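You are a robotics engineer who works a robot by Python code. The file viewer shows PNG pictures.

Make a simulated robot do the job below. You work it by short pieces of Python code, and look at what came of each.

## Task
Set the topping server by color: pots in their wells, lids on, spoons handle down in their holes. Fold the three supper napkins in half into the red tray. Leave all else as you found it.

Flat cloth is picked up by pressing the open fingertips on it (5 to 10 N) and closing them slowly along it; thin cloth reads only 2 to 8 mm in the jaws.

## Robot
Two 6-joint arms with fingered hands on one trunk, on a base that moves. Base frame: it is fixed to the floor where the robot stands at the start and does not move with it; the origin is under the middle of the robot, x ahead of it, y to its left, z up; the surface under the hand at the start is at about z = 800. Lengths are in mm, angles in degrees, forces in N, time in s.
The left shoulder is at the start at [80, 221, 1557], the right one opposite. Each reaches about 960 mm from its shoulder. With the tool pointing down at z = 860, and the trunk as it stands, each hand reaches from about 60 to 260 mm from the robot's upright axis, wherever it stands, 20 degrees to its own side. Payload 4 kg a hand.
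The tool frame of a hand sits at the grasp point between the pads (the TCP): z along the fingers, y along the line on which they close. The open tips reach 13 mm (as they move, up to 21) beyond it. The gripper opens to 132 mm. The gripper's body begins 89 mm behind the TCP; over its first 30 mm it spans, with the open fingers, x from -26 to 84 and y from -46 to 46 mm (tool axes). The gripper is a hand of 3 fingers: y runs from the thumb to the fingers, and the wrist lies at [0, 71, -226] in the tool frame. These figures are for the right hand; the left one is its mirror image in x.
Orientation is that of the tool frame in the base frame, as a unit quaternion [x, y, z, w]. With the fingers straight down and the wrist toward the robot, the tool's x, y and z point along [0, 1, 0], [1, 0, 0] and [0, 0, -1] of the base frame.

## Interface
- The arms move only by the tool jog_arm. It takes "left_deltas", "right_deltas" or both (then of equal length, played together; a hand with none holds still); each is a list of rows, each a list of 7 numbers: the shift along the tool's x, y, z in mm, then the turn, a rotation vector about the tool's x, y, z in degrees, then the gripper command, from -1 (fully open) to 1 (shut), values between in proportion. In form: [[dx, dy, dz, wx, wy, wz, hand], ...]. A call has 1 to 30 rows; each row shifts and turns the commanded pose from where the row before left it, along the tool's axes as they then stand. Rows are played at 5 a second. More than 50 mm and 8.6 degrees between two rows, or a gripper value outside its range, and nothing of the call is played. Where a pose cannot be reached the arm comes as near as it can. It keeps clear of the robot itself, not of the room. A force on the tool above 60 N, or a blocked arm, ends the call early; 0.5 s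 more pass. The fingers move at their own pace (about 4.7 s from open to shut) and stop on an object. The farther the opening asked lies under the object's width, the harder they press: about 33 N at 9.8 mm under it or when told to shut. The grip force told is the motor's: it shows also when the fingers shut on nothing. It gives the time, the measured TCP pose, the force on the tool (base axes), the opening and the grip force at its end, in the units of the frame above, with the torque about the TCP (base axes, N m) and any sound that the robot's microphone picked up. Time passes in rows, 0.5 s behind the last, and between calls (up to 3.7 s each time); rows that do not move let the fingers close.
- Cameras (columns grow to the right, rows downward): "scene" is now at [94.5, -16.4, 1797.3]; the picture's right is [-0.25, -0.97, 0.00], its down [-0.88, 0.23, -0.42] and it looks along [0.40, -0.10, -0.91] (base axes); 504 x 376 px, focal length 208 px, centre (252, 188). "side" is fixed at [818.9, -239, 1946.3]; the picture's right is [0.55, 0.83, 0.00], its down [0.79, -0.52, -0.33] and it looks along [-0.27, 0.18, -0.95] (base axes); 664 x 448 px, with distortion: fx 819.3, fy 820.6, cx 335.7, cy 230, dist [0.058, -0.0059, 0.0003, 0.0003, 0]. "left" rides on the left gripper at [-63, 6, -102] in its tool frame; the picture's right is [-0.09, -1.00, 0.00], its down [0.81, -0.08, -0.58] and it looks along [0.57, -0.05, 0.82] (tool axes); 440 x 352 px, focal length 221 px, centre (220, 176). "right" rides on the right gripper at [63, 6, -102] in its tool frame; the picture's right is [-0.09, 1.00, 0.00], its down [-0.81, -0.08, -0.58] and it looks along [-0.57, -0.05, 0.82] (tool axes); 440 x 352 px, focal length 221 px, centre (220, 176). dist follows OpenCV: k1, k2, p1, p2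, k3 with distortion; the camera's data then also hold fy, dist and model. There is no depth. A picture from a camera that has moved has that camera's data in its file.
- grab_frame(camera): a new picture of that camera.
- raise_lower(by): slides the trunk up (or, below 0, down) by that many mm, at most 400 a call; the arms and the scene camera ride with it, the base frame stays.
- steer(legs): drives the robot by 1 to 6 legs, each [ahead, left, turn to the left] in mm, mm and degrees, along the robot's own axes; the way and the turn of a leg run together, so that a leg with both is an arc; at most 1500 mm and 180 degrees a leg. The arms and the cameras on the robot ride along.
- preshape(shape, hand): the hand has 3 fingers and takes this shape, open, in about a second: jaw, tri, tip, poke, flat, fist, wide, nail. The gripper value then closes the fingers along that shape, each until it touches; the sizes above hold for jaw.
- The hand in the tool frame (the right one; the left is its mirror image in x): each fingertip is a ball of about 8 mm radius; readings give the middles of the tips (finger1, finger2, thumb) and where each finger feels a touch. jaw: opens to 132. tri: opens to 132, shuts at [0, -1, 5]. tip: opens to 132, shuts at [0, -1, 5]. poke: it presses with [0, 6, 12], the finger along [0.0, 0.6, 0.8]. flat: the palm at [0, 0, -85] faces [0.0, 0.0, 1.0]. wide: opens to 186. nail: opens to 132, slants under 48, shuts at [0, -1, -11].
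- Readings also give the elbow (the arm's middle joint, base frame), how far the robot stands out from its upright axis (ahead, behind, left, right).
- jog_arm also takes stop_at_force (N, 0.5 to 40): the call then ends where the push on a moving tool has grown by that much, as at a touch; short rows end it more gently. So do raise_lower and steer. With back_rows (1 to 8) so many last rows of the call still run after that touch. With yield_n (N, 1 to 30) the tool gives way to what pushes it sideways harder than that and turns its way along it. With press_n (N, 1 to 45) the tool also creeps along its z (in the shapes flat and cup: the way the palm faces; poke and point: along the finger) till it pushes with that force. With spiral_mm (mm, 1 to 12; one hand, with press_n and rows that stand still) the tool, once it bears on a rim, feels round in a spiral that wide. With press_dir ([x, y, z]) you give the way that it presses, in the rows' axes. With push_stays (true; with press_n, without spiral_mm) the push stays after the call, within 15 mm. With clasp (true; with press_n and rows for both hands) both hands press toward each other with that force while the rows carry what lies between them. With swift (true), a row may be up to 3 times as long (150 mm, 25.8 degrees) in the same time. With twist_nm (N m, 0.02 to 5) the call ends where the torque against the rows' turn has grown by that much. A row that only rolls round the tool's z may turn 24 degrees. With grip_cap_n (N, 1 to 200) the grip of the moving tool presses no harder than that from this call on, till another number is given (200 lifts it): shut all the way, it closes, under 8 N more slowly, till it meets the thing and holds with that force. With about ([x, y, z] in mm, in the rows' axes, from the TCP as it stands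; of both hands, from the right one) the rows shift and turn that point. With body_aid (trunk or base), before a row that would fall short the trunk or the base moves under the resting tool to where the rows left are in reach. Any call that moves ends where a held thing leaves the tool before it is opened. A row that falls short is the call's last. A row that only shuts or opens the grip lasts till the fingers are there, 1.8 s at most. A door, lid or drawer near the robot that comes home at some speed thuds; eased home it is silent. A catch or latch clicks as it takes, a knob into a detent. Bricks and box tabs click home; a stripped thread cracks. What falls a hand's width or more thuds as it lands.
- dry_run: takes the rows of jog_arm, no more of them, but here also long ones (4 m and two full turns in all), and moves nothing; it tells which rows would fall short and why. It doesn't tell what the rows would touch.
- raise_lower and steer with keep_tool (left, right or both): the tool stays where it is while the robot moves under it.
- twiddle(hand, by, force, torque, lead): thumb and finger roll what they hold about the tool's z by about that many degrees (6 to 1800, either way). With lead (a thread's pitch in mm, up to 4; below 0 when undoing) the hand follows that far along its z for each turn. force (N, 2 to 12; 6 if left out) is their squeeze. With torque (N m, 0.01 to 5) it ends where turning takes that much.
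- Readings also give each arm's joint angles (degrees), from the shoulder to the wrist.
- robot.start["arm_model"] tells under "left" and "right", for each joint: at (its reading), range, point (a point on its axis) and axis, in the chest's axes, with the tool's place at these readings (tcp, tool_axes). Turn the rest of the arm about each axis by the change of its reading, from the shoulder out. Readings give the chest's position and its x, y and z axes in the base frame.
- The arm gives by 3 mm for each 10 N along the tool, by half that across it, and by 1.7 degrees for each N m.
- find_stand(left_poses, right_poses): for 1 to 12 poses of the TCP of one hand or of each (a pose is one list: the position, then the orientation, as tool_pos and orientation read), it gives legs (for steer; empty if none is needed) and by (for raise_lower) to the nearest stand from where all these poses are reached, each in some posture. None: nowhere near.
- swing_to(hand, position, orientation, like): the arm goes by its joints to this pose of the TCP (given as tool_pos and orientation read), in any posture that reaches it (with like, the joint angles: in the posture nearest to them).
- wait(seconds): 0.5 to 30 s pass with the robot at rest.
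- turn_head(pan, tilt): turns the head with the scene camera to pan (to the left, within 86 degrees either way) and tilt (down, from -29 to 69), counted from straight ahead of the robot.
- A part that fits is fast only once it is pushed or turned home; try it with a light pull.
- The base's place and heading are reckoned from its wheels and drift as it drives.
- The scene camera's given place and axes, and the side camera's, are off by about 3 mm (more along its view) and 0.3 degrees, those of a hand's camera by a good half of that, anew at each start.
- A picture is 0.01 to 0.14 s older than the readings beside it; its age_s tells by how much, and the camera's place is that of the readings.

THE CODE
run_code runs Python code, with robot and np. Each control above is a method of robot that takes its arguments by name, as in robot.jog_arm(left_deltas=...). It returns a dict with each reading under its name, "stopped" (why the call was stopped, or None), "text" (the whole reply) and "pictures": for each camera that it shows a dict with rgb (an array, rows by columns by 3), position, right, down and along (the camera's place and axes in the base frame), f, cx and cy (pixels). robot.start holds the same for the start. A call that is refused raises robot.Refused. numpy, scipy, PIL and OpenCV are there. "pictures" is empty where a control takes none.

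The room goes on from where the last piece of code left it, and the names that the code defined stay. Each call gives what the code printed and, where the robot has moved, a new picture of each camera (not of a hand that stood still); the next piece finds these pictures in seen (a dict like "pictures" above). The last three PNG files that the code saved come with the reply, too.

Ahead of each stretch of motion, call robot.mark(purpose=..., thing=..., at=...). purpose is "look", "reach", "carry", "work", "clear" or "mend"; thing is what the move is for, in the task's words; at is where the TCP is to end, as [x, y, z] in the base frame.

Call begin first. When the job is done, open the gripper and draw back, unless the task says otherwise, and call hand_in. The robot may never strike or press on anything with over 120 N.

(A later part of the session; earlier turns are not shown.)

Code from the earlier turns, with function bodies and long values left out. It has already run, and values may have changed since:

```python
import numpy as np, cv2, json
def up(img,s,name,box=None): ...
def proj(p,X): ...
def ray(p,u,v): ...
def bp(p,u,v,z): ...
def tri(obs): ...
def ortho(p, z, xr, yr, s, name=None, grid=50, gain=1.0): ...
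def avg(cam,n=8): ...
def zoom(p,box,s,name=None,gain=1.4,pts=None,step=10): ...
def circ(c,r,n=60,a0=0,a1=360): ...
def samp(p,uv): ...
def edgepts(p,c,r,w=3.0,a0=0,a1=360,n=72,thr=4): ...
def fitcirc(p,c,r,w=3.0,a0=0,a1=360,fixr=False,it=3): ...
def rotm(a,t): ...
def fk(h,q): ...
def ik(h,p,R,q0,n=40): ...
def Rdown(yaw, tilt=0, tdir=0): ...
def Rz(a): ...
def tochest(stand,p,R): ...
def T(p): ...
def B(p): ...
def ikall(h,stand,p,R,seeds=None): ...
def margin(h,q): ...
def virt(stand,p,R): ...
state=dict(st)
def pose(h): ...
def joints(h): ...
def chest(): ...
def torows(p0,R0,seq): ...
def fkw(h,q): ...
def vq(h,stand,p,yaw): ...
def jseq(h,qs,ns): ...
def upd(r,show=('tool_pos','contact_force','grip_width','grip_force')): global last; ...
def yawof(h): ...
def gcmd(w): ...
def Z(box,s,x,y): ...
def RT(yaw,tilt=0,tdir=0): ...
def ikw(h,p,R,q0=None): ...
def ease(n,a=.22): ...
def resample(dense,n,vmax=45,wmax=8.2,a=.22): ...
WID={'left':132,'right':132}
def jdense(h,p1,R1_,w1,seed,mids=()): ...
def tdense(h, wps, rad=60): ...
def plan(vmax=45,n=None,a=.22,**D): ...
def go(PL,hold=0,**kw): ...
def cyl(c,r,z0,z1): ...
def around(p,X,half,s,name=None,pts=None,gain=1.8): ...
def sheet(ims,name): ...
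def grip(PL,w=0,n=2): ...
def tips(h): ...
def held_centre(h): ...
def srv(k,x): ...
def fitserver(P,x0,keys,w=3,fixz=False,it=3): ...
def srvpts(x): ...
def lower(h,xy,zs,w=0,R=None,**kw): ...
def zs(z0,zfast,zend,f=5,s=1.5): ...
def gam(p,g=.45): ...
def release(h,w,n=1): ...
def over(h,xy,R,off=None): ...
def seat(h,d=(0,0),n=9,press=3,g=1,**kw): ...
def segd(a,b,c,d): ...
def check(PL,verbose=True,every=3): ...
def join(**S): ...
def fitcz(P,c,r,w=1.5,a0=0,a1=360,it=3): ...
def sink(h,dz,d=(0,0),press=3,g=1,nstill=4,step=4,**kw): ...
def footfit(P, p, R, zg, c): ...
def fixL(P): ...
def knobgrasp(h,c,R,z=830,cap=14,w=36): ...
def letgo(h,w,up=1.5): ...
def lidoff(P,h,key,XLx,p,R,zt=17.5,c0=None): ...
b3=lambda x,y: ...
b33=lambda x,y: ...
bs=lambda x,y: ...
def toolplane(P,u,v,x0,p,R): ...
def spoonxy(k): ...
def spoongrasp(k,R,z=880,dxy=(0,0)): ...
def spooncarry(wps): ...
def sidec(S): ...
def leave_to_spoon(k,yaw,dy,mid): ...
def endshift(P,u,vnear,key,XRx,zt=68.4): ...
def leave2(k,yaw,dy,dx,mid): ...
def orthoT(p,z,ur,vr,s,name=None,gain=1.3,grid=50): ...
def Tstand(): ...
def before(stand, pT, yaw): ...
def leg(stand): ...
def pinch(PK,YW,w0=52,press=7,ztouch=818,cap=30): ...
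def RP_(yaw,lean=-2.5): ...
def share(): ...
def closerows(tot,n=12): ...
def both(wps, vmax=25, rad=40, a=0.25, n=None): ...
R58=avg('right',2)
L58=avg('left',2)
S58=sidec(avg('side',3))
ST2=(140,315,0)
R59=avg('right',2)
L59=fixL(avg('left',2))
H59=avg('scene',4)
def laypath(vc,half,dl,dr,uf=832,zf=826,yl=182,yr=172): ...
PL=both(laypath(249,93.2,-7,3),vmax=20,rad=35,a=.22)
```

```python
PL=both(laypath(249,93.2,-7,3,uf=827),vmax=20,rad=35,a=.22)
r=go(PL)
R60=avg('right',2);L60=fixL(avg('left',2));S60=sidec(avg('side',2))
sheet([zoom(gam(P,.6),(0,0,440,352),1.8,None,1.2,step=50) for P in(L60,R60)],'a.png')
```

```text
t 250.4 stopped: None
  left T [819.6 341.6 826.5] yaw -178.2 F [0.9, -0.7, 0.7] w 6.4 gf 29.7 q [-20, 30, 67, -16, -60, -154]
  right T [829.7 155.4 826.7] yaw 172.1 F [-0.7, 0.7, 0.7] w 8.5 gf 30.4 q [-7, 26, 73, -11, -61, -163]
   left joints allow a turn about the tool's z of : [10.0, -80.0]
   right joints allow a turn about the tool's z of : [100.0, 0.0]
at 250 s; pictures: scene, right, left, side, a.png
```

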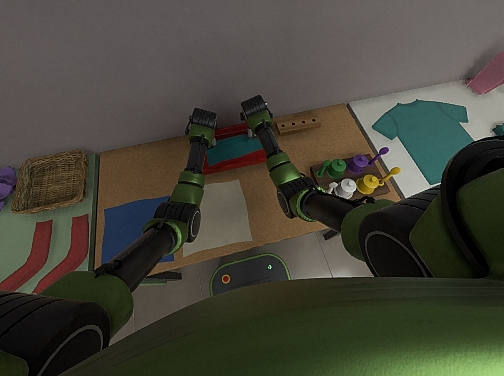

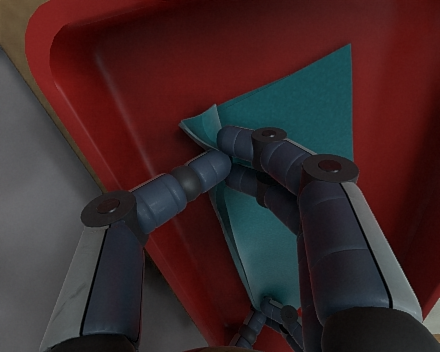

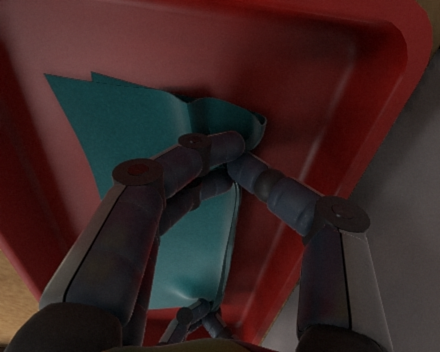

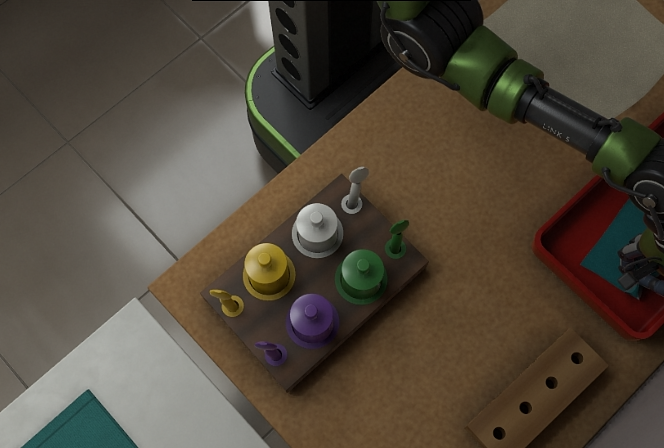

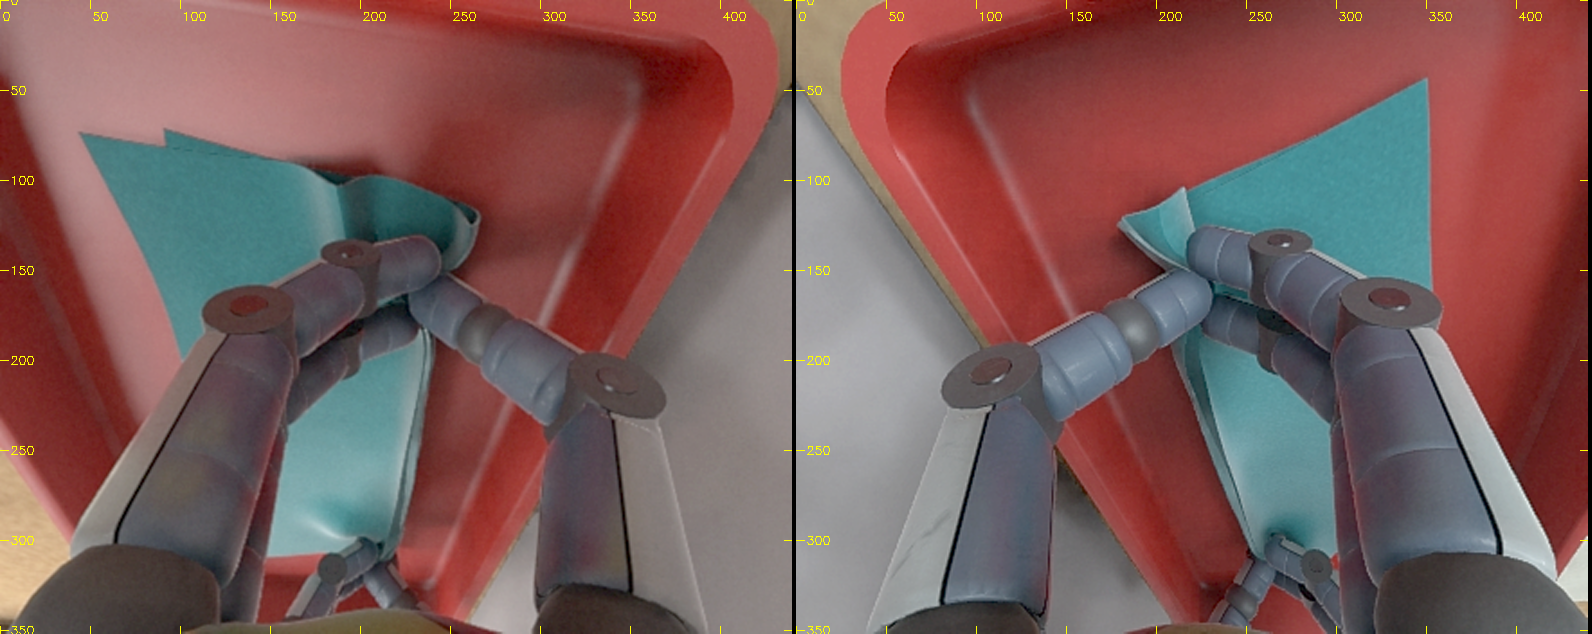

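```python
robot.mark(purpose='clear',thing='teal napkin',at=list(B([820,155,900])))
def drop(w=28):
    rows=[[0,0,0,0,0,0,gcmd(w)]]*2;WID['left']=WID['right']=w
    return upd(robot.jog_arm(left_deltas=rows,right_deltas=rows))
r=drop()
R61=avg('right',2);L61=fixL(avg('left',2))
pl,pr=T(pose('left')[0]),T(pose('right')[0])
PL=both([{'left':((pl[0],pl[1],870),182,34),'right':((pr[0],pr[1],870),172,34)},{'left':((pl[0]-45,pl[1]+10,925),182,46),'right':((pr[0]-50,pr[1]+10,925),173,46)}],vmax=22,rad=25)
r=go(PL)
R62=avg('right',2);L62=fixL(avg('left',2));S62=sidec(avg('side',2))
sheet([zoom(gam(P,.6),(0,0,440,352),1.8,None,1.2,step=50) for P in(L61,R61)],'a.png')
sheet([orthoT(gam(P,.6),806,(680,890),(80,420),2.3,None,1.2) for P in(L62,R62)],'b.png')
```

```text
t 251.6 stopped: None
  left T [819.6 341.7 826.4] yaw -178.1 F [0.9, 0.1, -0.2] w 29.1 gf 0.1 q [-20, 30, 67, -16, -60, -154]
  right T [829.7 155.1 826.3] yaw 172.1 F [-0.5, 0.1, 0.1] w 28.6 gf 0.0 q [-7, 26, 73, -11, -61, -163]
   left_mean force : [0.74, 0.0, 0.09]
   right_mean force : [-0.64, 0.31, 0.21]
   left joints allow a turn about the tool's z of : [10.0, -80.0]
   right joints allow a turn about the tool's z of : [100.0, 0.0]
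t 253.4 stopped: None
  left T [775.4 351.8 924.6] yaw -178.2 F [1.9, 0.5, -1.2] w 45.4 gf 0.1 q [-21, 26, 90, -15, -79, -159]
  right T [780.4 165.6 924.8] yaw 172.8 F [0.1, 0.0, -0.6] w 45.5 gf 0.1 q [-9, 22, 96, -11, -80, -165]
   left joints allow a turn about the tool's z of : [10.0, -80.0]
   right joints allow a turn about the tool's z of : [80.0, 0.0]
at 253 s; pictures: scene, right, left, side, a.png, b.png
```

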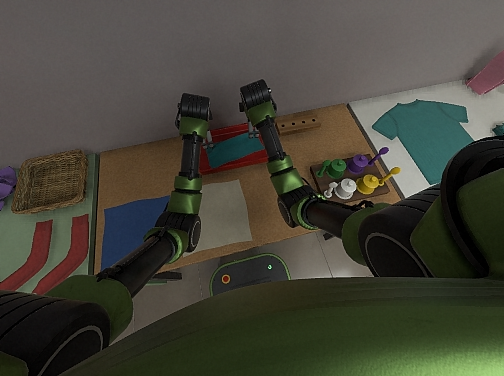

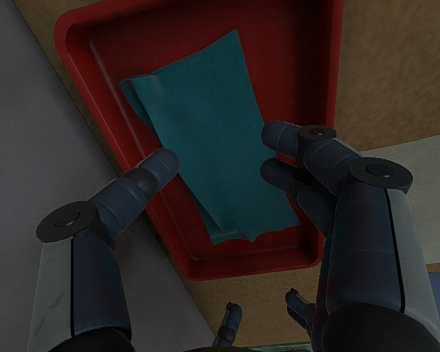

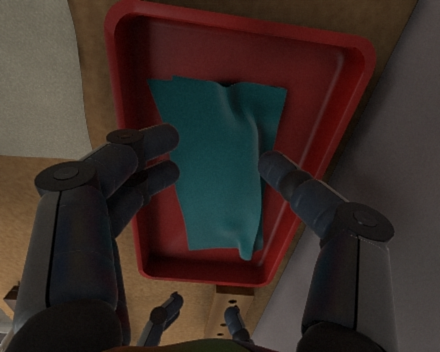

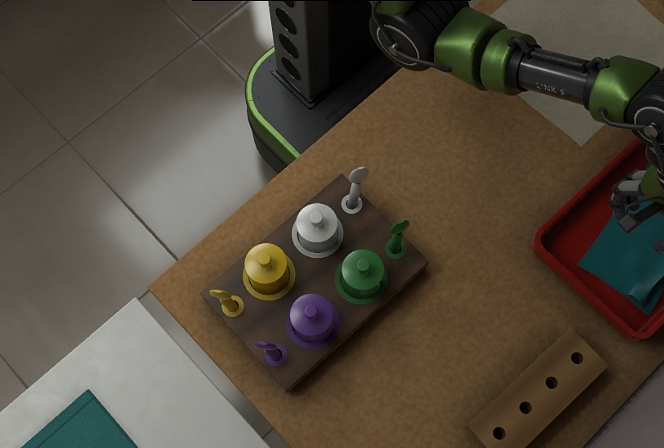

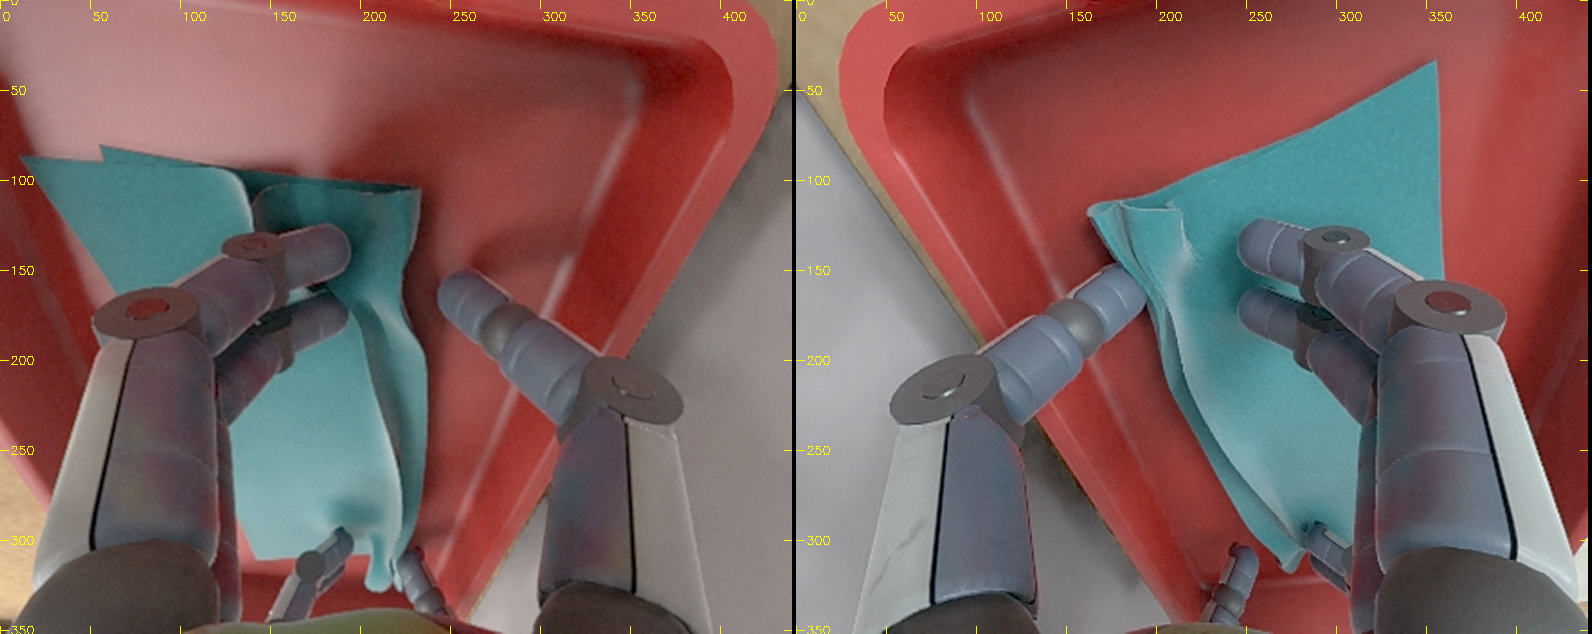

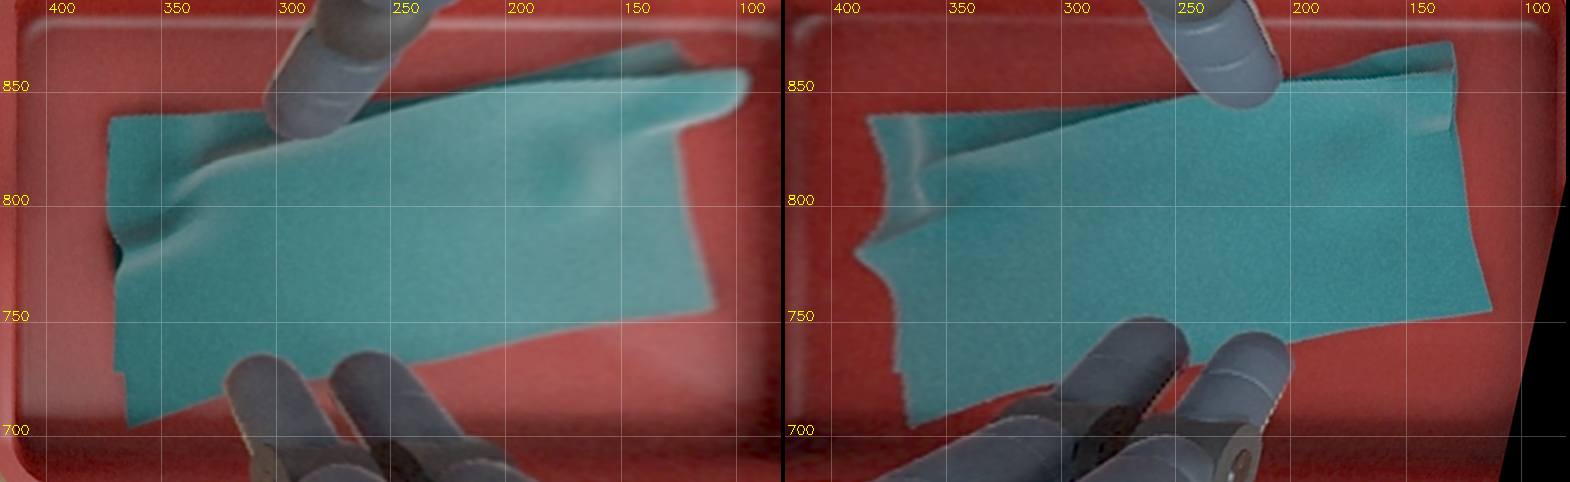

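```python
import inspect
S=avg('side',8);C=avg('scene',8)
from PIL import Image
Image.fromarray(S['rgb']).resize((1328,896),Image.LANCZOS).save('s.png')
Image.fromarray(C['rgb']).resize((1512,1128),Image.LANCZOS).save('c.png')
print(state['head pan, tilt'],Tstand(),C['position'])
im=orthoT(C,801,(320,940),(0,900),1.4,'o.png')
```

```text
[-14.4, 65.2] [133.40316759 314.90080164   0.4       ] [ 176.7  334.1 1595.1]
at 253 s; pictures: s.png, c.png, o.png
```

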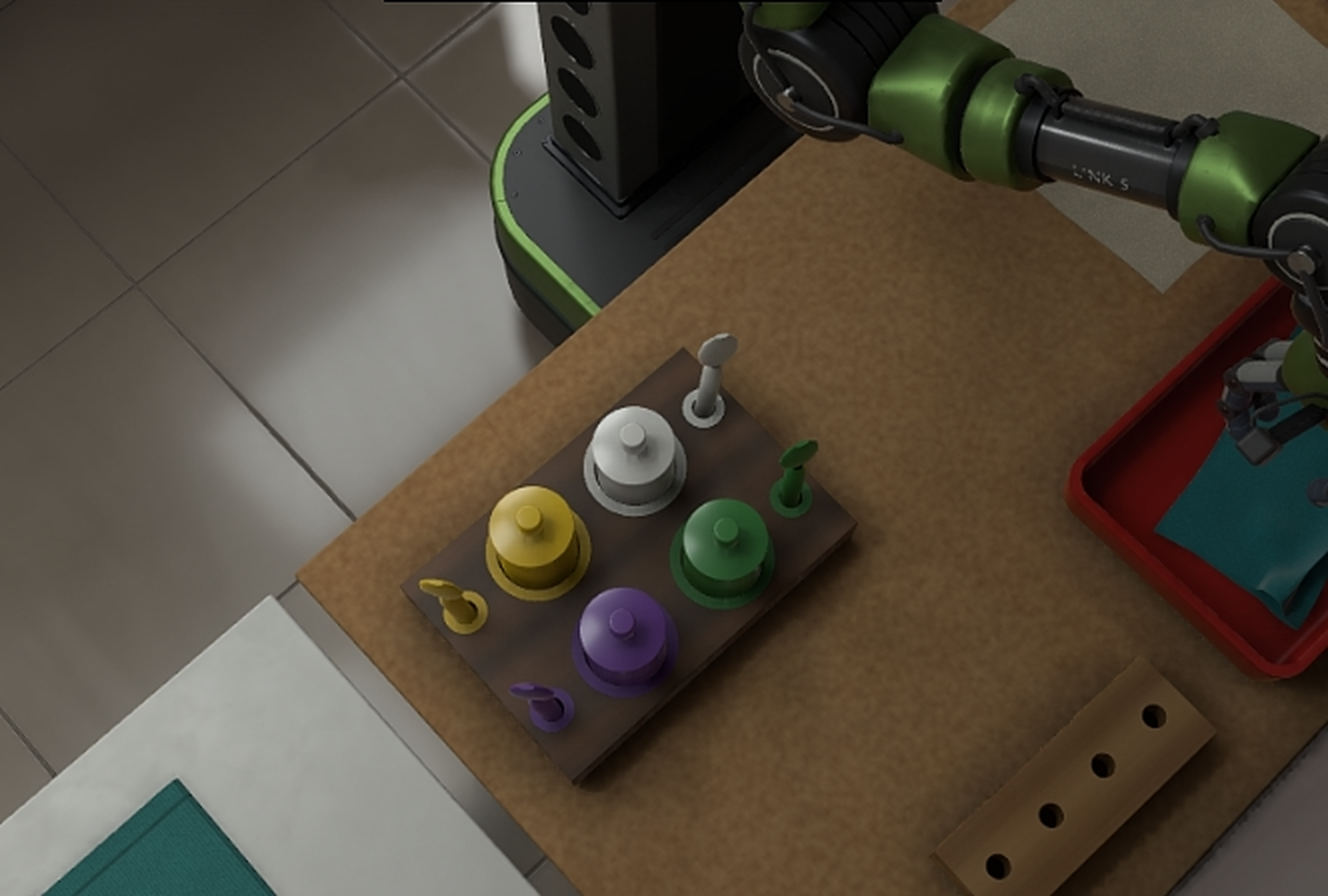

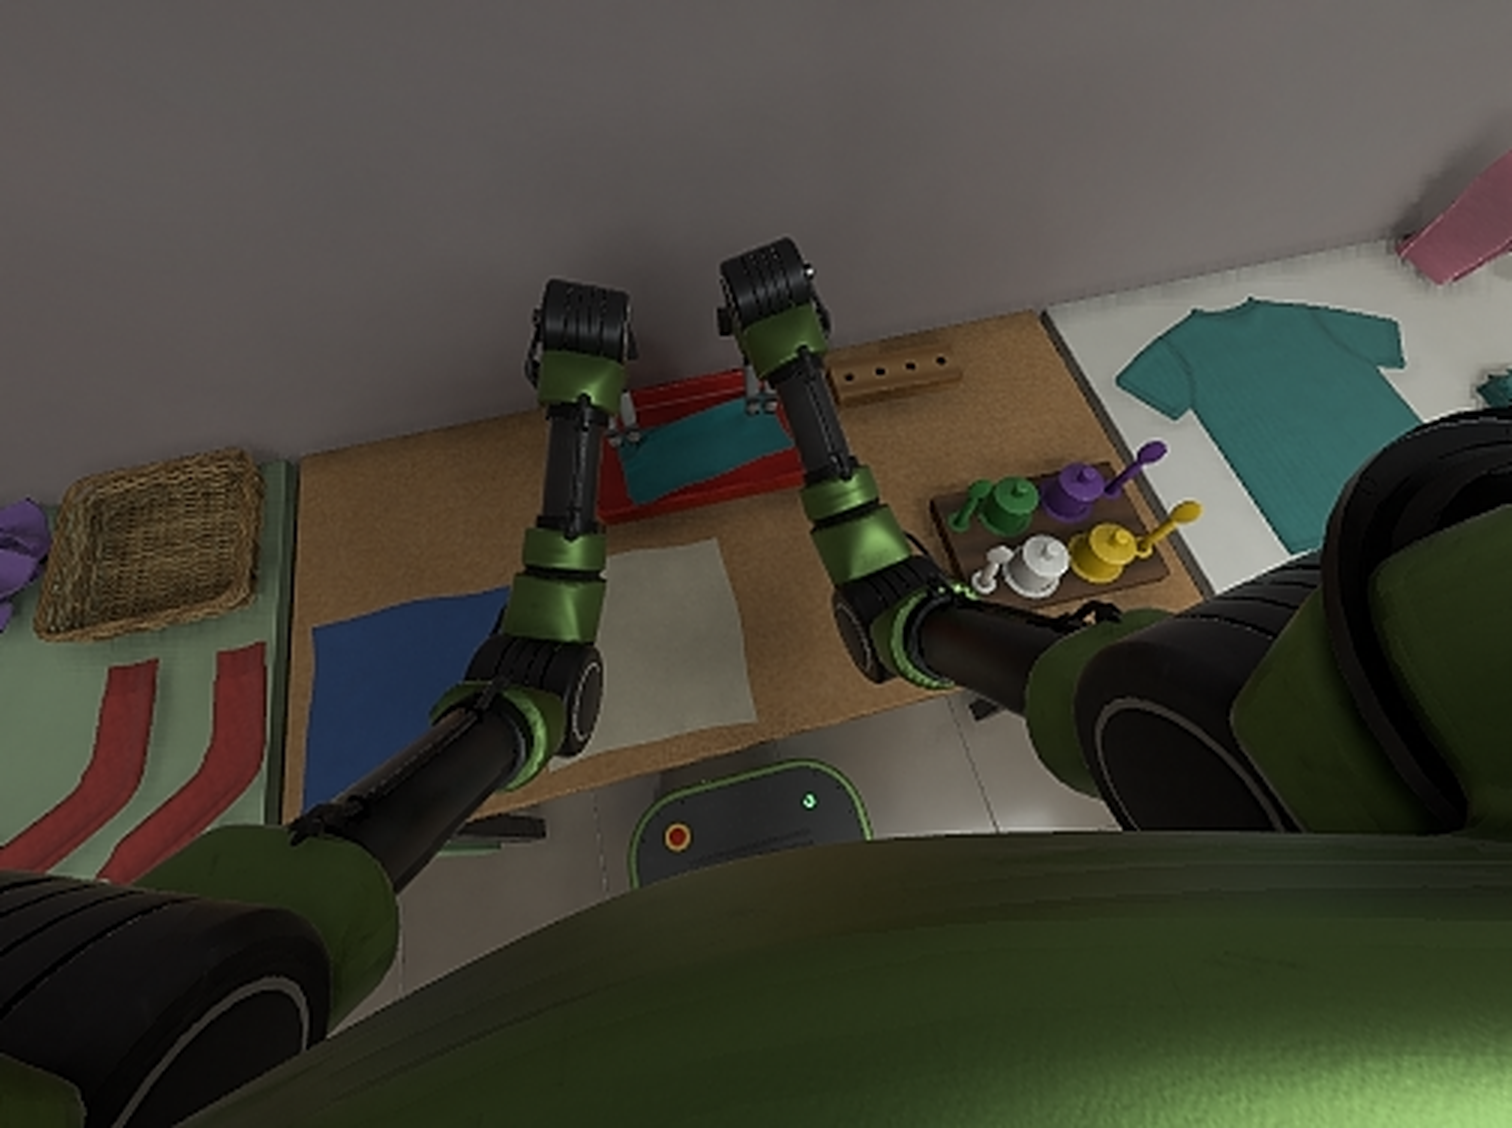

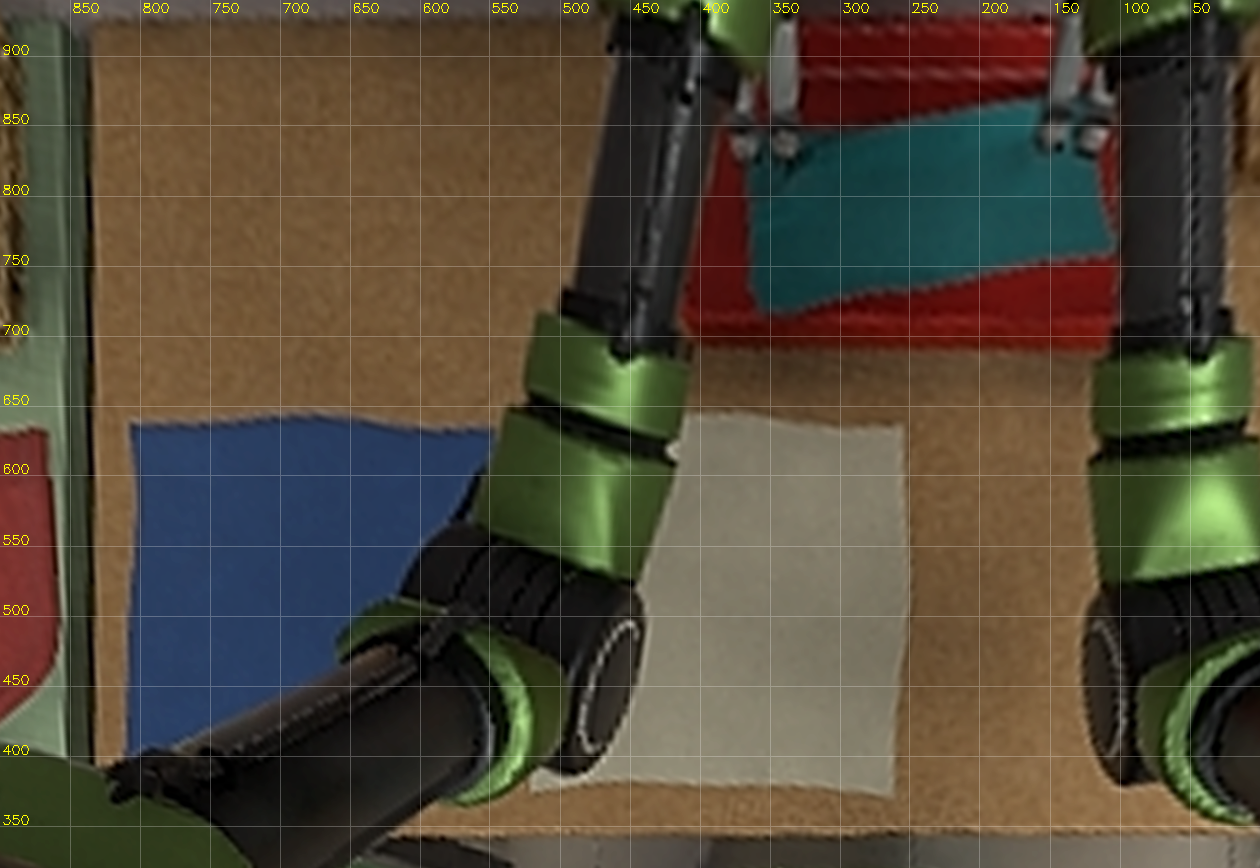

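```python
L=fixL(avg('left',8));Rr=avg('right',8)
a=Image.fromarray(gam(L,1.5)['rgb'] if isinstance(gam(L,1.5),dict) else gam(L,1.5)).resize((880,704),Image.LANCZOS)
b=Image.fromarray(gam(Rr,1.5)['rgb'] if isinstance(gam(Rr,1.5),dict) else gam(Rr,1.5)).resize((880,704),Image.LANCZOS)
W_=Image.new('RGB',(1760,704));W_.paste(a,(0,0));W_.paste(b,(880,0));W_.save('h.png')
orthoT(L,806,(660,900),(60,440),3,'oL.png',1.8);orthoT(Rr,806,(660,900),(60,440),3,'oR.png',1.8)
```

```text
at 253 s; pictures: h.png, oL.png, oR.png
```

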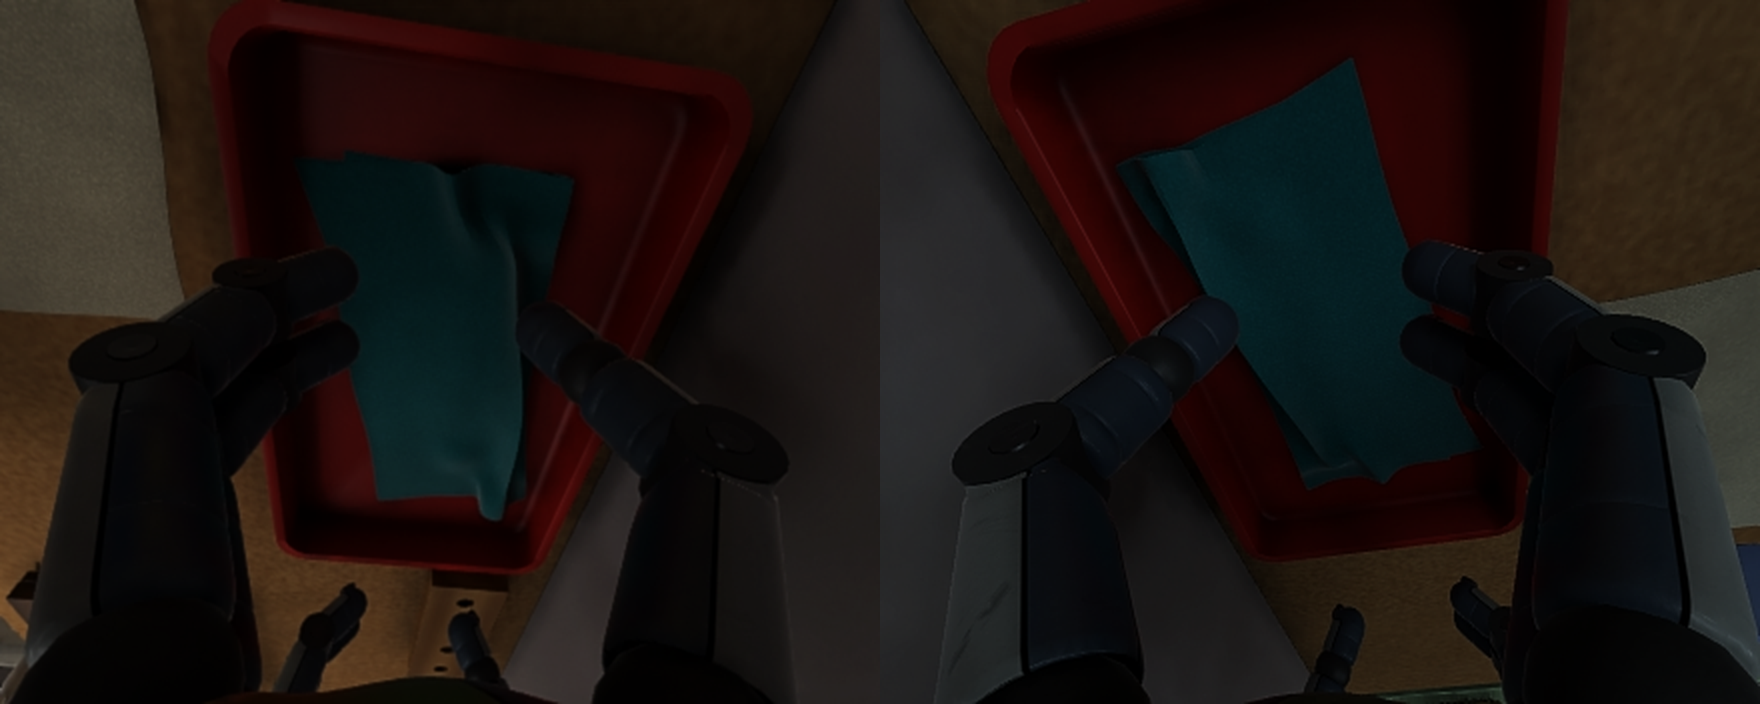

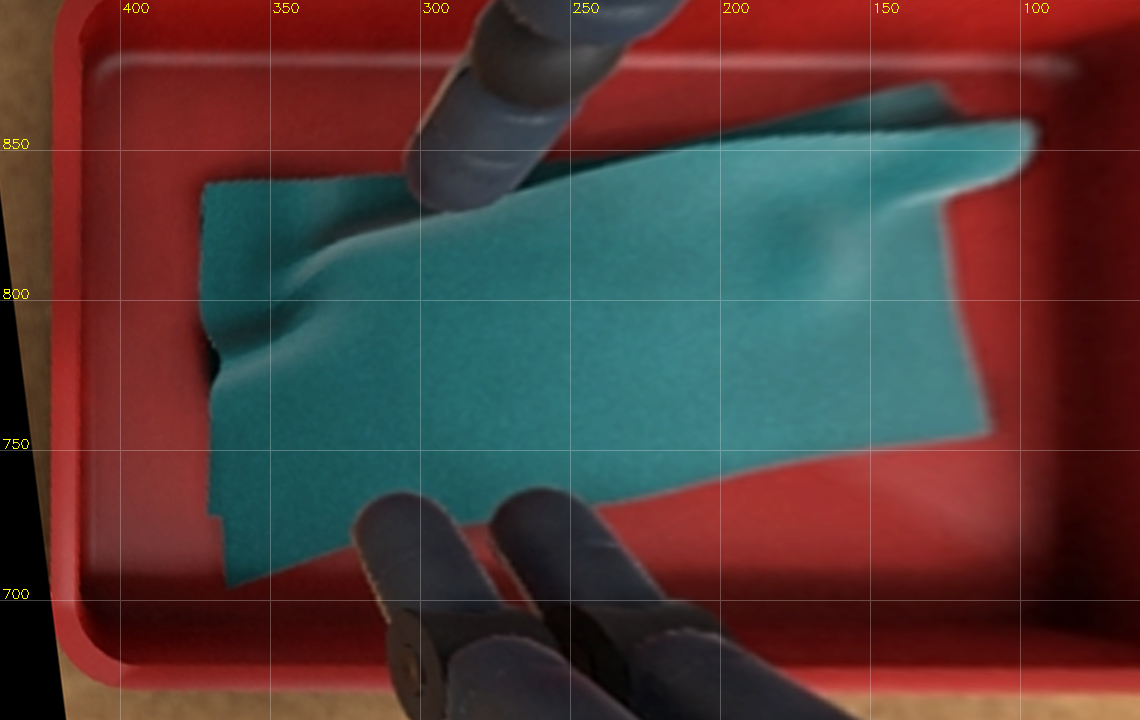

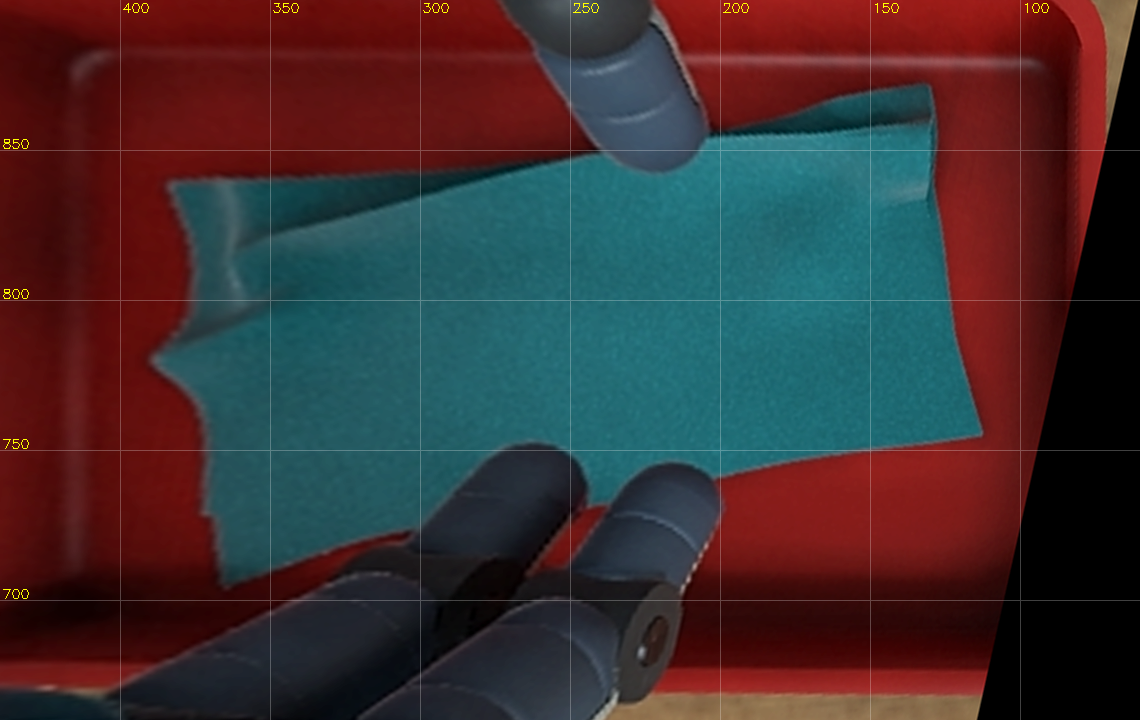

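```python
PL=both([{'left':((640,420,925),181,44),'right':((640,235,925),177,44)},
         {'left':((520,476,895),RP_(181,-.9),41),'right':((520,290,895),RP_(179,-.9),41)},
         {'left':((506,481,860),RP_(181,-.9),41),'right':((505,295,860),RP_(179,-.9),41)}],vmax=38,rad=60)
check(PL)
print(state['left_fingertips'],state['right_fingertips'])
```

```text
l 0 [770. 355. 925.] tilt 0 q [-21, 26, 91, -15, -79, -159] e 0.0 umax 820 elb [ 398.  467. 1033.]
l 3 [696. 392. 925.] tilt 0 q [-20, 14, 108, -13, -85, -162] e 0.0 umax 746 elb [ 334.  494. 1000.]
l 6 [600. 438. 915.] tilt 0 q [-18, -2, 126, -12, -86, -165] e 0.0 umax 651 elb [242. 529. 979.]
l 9 [515. 478. 881.] tilt 1 q [-15, -18, 135, -10, -79, -166] e 0.0 umax 566 elb [137. 557. 986.]
l 11 [506. 481. 860.] tilt 1 q [-14, -21, 134, -10, -75, -165] e 0.1 umax 557 elb [119. 562. 991.]
left rows 12 max 35.6 0.2 margin 6.1
r 0 [775. 168. 925.] tilt 0 q [-9, 22, 96, -11, -80, -165] e 0.0 umax 825 elb [ 390.  125. 1022.]
r 3 [699. 206. 925.] tilt 0 q [-16, 13, 110, -13, -85, -163] e 0.0 umax 749 elb [332. 128. 998.]
r 6 [602. 252. 915.] tilt 0 q [-27, 2, 122, -18, -88, -156] e 0.0 umax 652 elb [261. 118. 981.]
r 9 [515. 292. 882.] tilt 1 q [-40, -8, 126, -25, -87, -144] e 0.0 umax 566 elb [205.  87. 978.]
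r 11 [505. 295. 860.] tilt 1 q [-42, -10, 125, -26, -85, -141] e 0.1 umax 556 elb [195.  77. 979.]
right rows 12 max 36.2 1.0 margin 6.7
arm-arm axis distance 175
every row is in reach
[[-12.3, 31.0, 5.1], [11.8, 30.6, 5.0], [0.0, -31.5, 4.1]] [[11.7, 30.9, 5.1], [-11.9, 31.3, 5.4], [-0.6, -32.1, 3.8]]
at 253 s; pictures: scene, side
```

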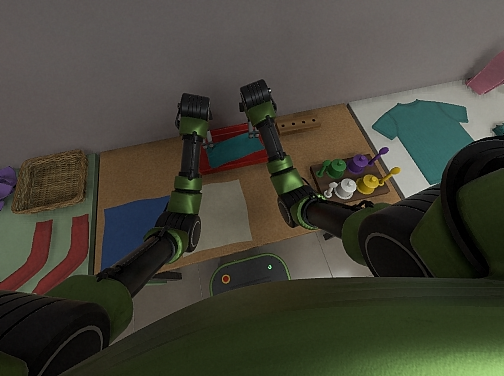

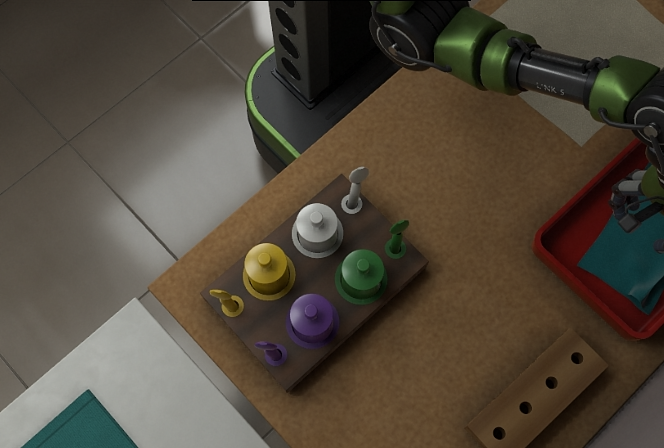

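```python
robot.mark(purpose='reach',thing='beige supper napkin',at=B((506,481,815)).tolist())
go(PL)
L=fixL(avg('left',6));Rr=avg('right',6)
orthoT(L,801,(340,670),(230,560),3,'oL.png',1.5,grid=25);orthoT(Rr,801,(340,670),(230,560),3,'oR.png',1.5,grid=25)
print(state['left_fingertips'],state['right_fingertips'])
```

```text
t 256.4 stopped: None
  left T [505.1 480.5 860.1] yaw -178.7 F [1.1, 0.2, -0.9] w 41.9 gf 0.1 q [-15, -22, 134, -10, -74, -165]
  right T [504.3 295.5 860.6] yaw 178.9 F [0.1, 0.2, -0.3] w 41.6 gf 0.0 q [-43, -10, 125, -26, -85, -141]
   left joints allow a turn about the tool's z of : [0.0, -70.0]
   right joints allow a turn about the tool's z of : [50.0, -20.0]
[[-12.2, 28.0, 5.4], [11.7, 28.9, 4.8], [0.3, -30.6, 4.5]] [[12.7, 28.7, 4.9], [-11.6, 28.5, 5.1], [0.5, -30.3, 4.0]]
at 256 s; pictures: scene, right, left, side, oL.png, oR.png
```

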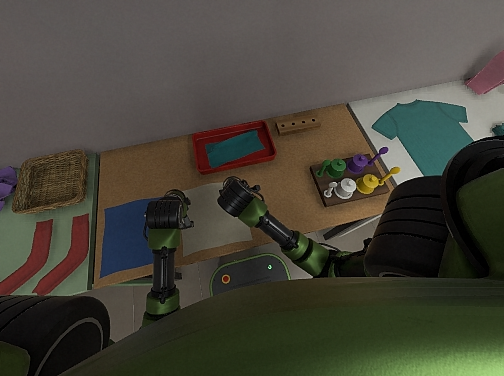

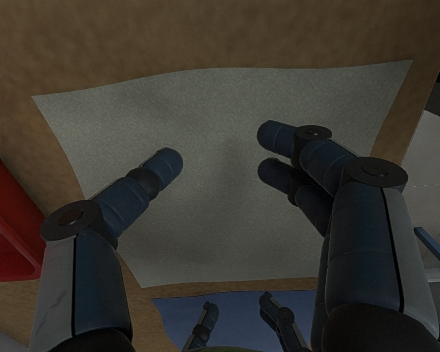

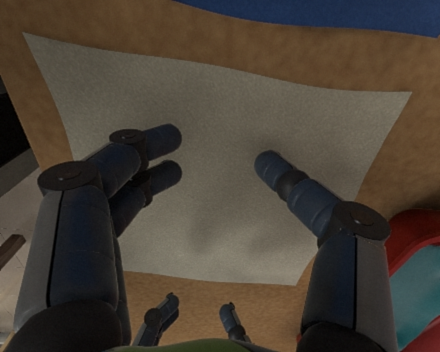

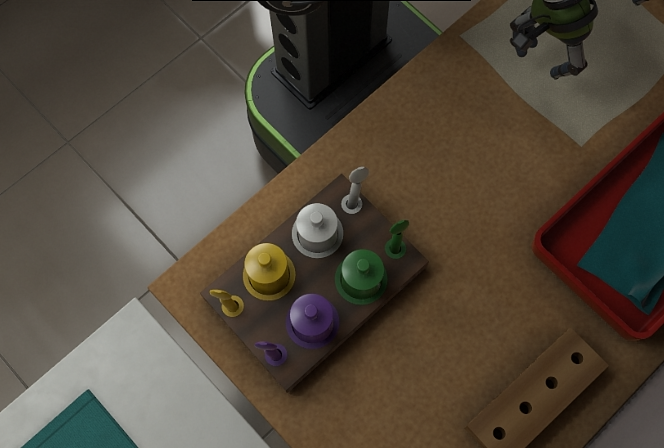

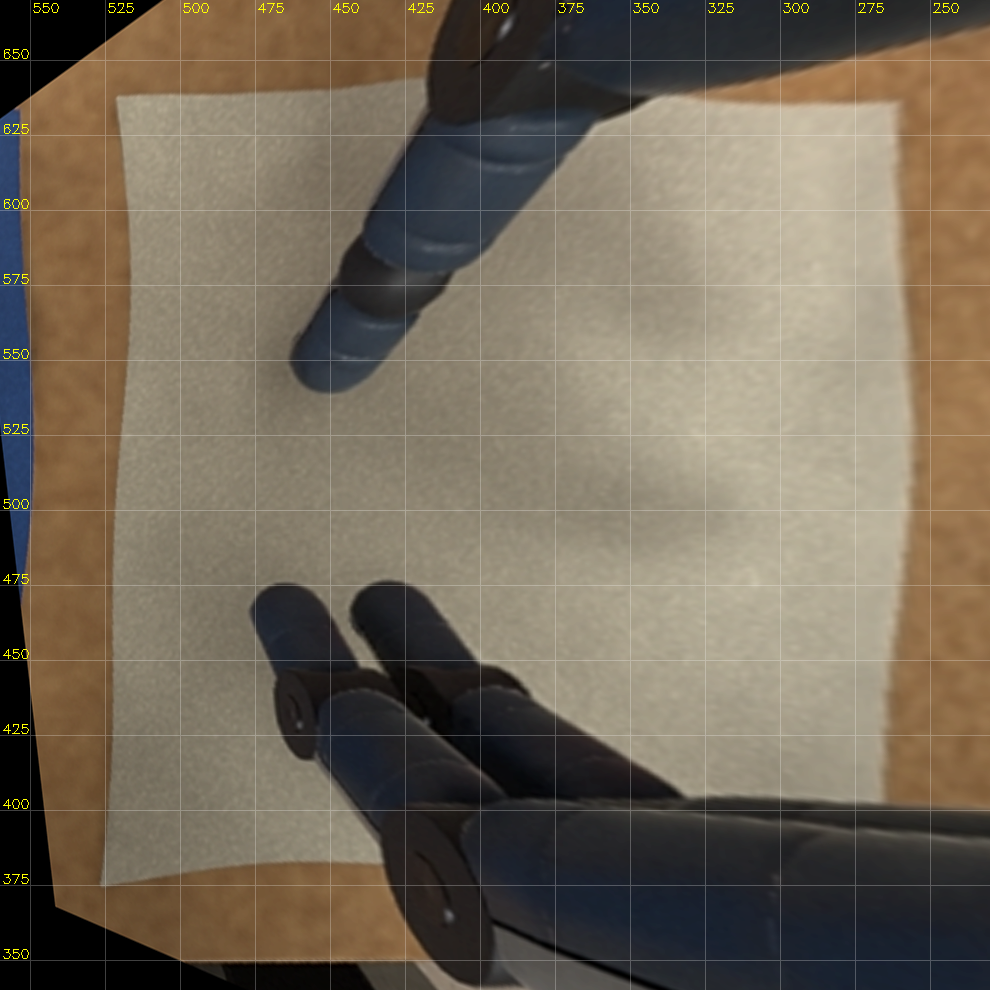

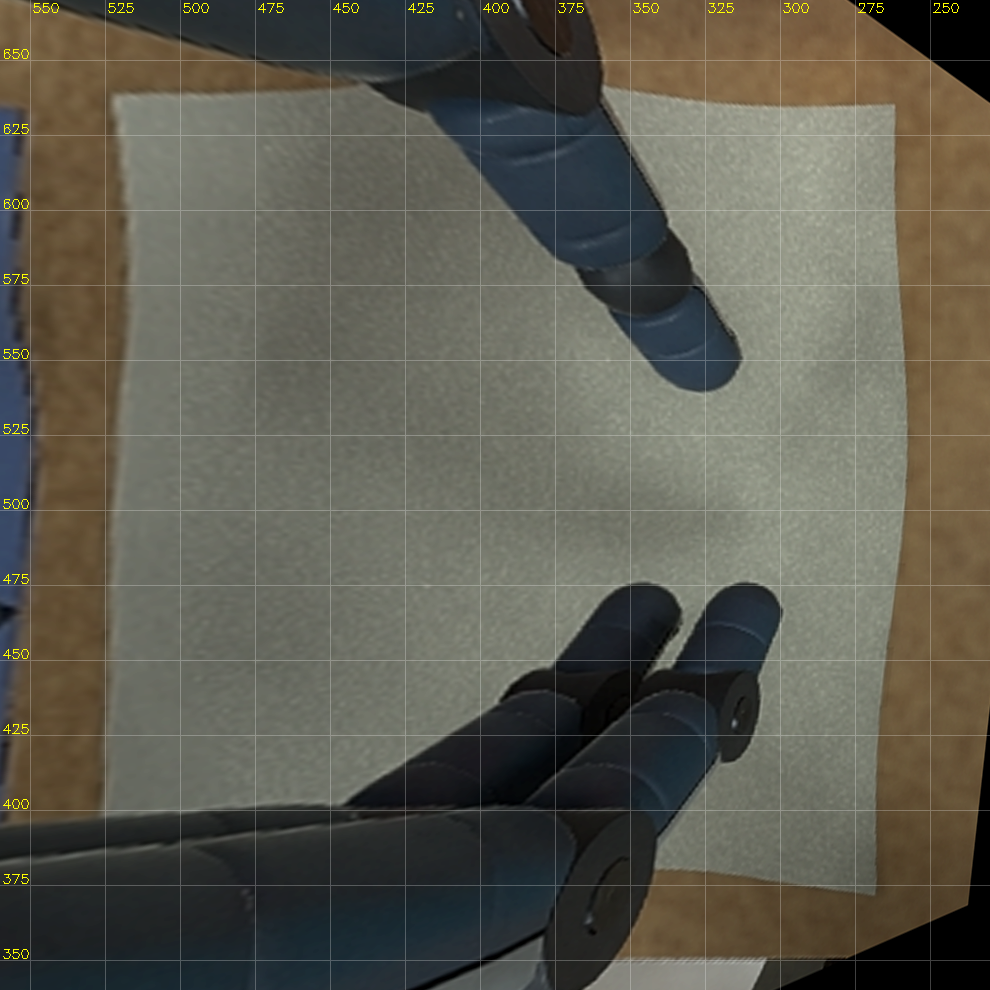

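```python
PL=both([{'left':((507,484,819),RP_(181,-.9),41),'right':((503.8,298,819),RP_(179,-.9),41)}],vmax=14,a=.3)
go(PL)
base={h:(np.array(state[h+'_contact_force']),np.array(state[h+'_ft_torque'])) for h in('left','right')}
print(base)
rows=[[0,0,0,0,0,0,gcmd(41)]]*6
upd(robot.jog_arm(left_deltas=rows,right_deltas=rows,press_n=9));share()
def lean(h):
    R=pose(h)[1];return round(float(np.degrees(np.arcsin(R[2,1]))),2),round(float(np.degrees(np.arcsin(R[2,0]))),2)
print(lean('left'),lean('right'))
```

```text
t 257.8 stopped: None
  left T [506.8 483.7 819.6] yaw -179.1 F [0.6, 0.3, -1.1] w 41.9 gf 0.1 q [-14, -23, 128, -10, -67, -165]
  right T [503.6 297.6 819.4] yaw 178.9 F [-0.4, 0.0, -0.3] w 41.6 gf 0.0 q [-43, -12, 119, -26, -79, -138]
   left joints allow a turn about the tool's z of : [0.0, -80.0]
   right joints allow a turn about the tool's z of : [60.0, -30.0]
{'left': (array([ 0.6,  0.3, -1.1]), array([-0.01,  0.08,  0.05])), 'right': (array([-0.4,  0. , -0.3]), array([-0.01, -0.06,  0.01]))}
t 259.5 stopped: None
  left T [507.3 483.6 815. ] yaw -178.9 F [0.1, 1.0, 7.6] w 40.7 gf 0.2 q [-14, -23, 127, -10, -66, -164]
  right T [503.3 298.2 814.3] yaw 178.9 F [-0.2, -1.8, 10.1] w 42.1 gf 0.1 q [-43, -12, 118, -26, -78, -137]
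   left_mean force : [0.68, 0.54, 7.04]
   right_mean force : [-0.08, -0.49, 6.72]
   right_touch : [None, None, [1.3, -31.5, 13.9]]
   left joints allow a turn about the tool's z of : [0.0, -80.0]
   right joints allow a turn about the tool's z of : [60.0, -30.0]
left F [-0.8  0.4 -8.7] M [ 0.165 -0.122 -0.051] y of load -19.6 x -12.8 [[-12.2, 28.0, 5.4], [11.8, 28.0, 5.4], [0.0, -29.1, 4.6]]
right F [  1.8   0.2 -10.4] M [ 0.088 -0.047 -0.011] y of load -8.7 x -6.8 [[12.7, 28.7, 4.9], [-11.6, 28.5, 5.1], [0.5, -30.3, 4.0]]
(0.23, -0.1) (0.8, -0.22)
at 260 s; pictures: scene, right, left, side
```

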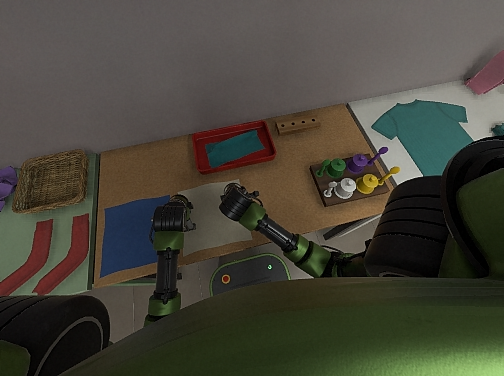

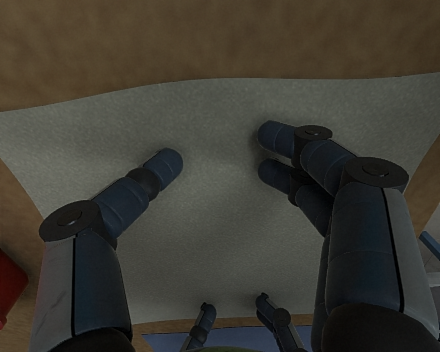

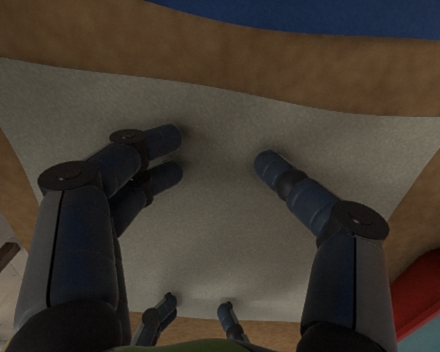

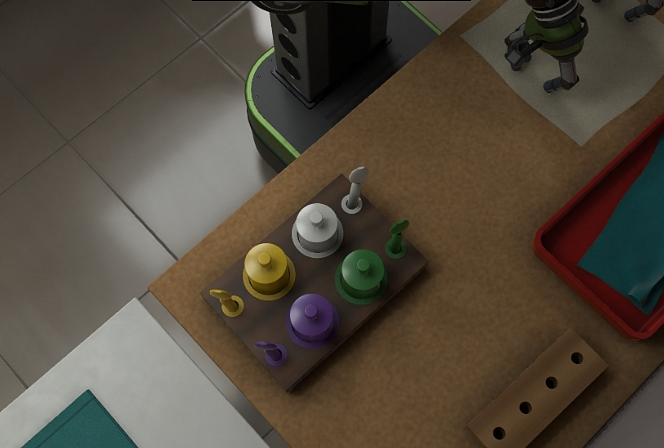

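```python
def closerows2(corr,tot,w0=41,n=8):
    w=np.linspace(w0,6,n+1);th=1/(w+17);th=(th-th[0])/(th[-1]-th[0]);d=np.diff(th)*tot
    return [[0,0,0,float(corr),0,0,gcmd(w0)]]+[[0,0,0,float(-x),0,0,1] for x in d]+[[0,0,0,0,0,0,1]]*2
robot.mark(purpose='work',thing='beige supper napkin (pinch up the midline)',at=B((507,484,815)).tolist())
upd(robot.jog_arm(left_deltas=closerows2(.5,.9),right_deltas=closerows2(.2,1.0),press_n=9,grip_cap_n=30));WID['left']=WID['right']=0
share()
L=fixL(avg('left',4));Rr=avg('right',4)
orthoT(L,801,(340,670),(230,560),3,'oL.png',1.5,grid=25);orthoT(Rr,801,(340,670),(230,560),3,'oR.png',1.5,grid=25)
```

```text
t 261.9 stopped: stopped in row 2 (left hand): the held thing left the tool; the commanded pose is now the measured one
  left T [507.1 483.3 813.7] yaw -179.1 F [0.9, -0.2, 5.9] w 4.2 gf 0.1 q [-14, -23, 127, -10, -66, -164]
  right T [505.9 298.  816. ] yaw 178.9 F [-0.5, 0.0, -0.5] w 0.0 gf 0.0 q [-43, -12, 119, -27, -77, -137]
   left_touch : [None, None, [1.0, -12.2, 13.1]]
   left joints allow a turn about the tool's z of : [0.0, -80.0]
   right joints allow a turn about the tool's z of : [60.0, -30.0]
   stopped in row 2 (left hand) : the held thing left the tool; the commanded pose is now the measured one
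left F [ 0.5 -0.1 -7. ] M [ 0.045 -0.023  0.03 ] y of load -6.1 x -4.2 [[-12.1, 6.2, 3.5], [12.4, 4.1, 3.3], [0.9, -10.4, 3.3]]
right F [-0.   0.1  0.2] M [ 0.041 -0.004  0.01 ] y of load 211.4 x 19.3 [[11.7, 2.3, 4.3], [-12.3, 1.4, 5.5], [-0.2, -14.0, 4.1]]
at 263 s; pictures: scene, right, left, side, oL.png, oR.png
```

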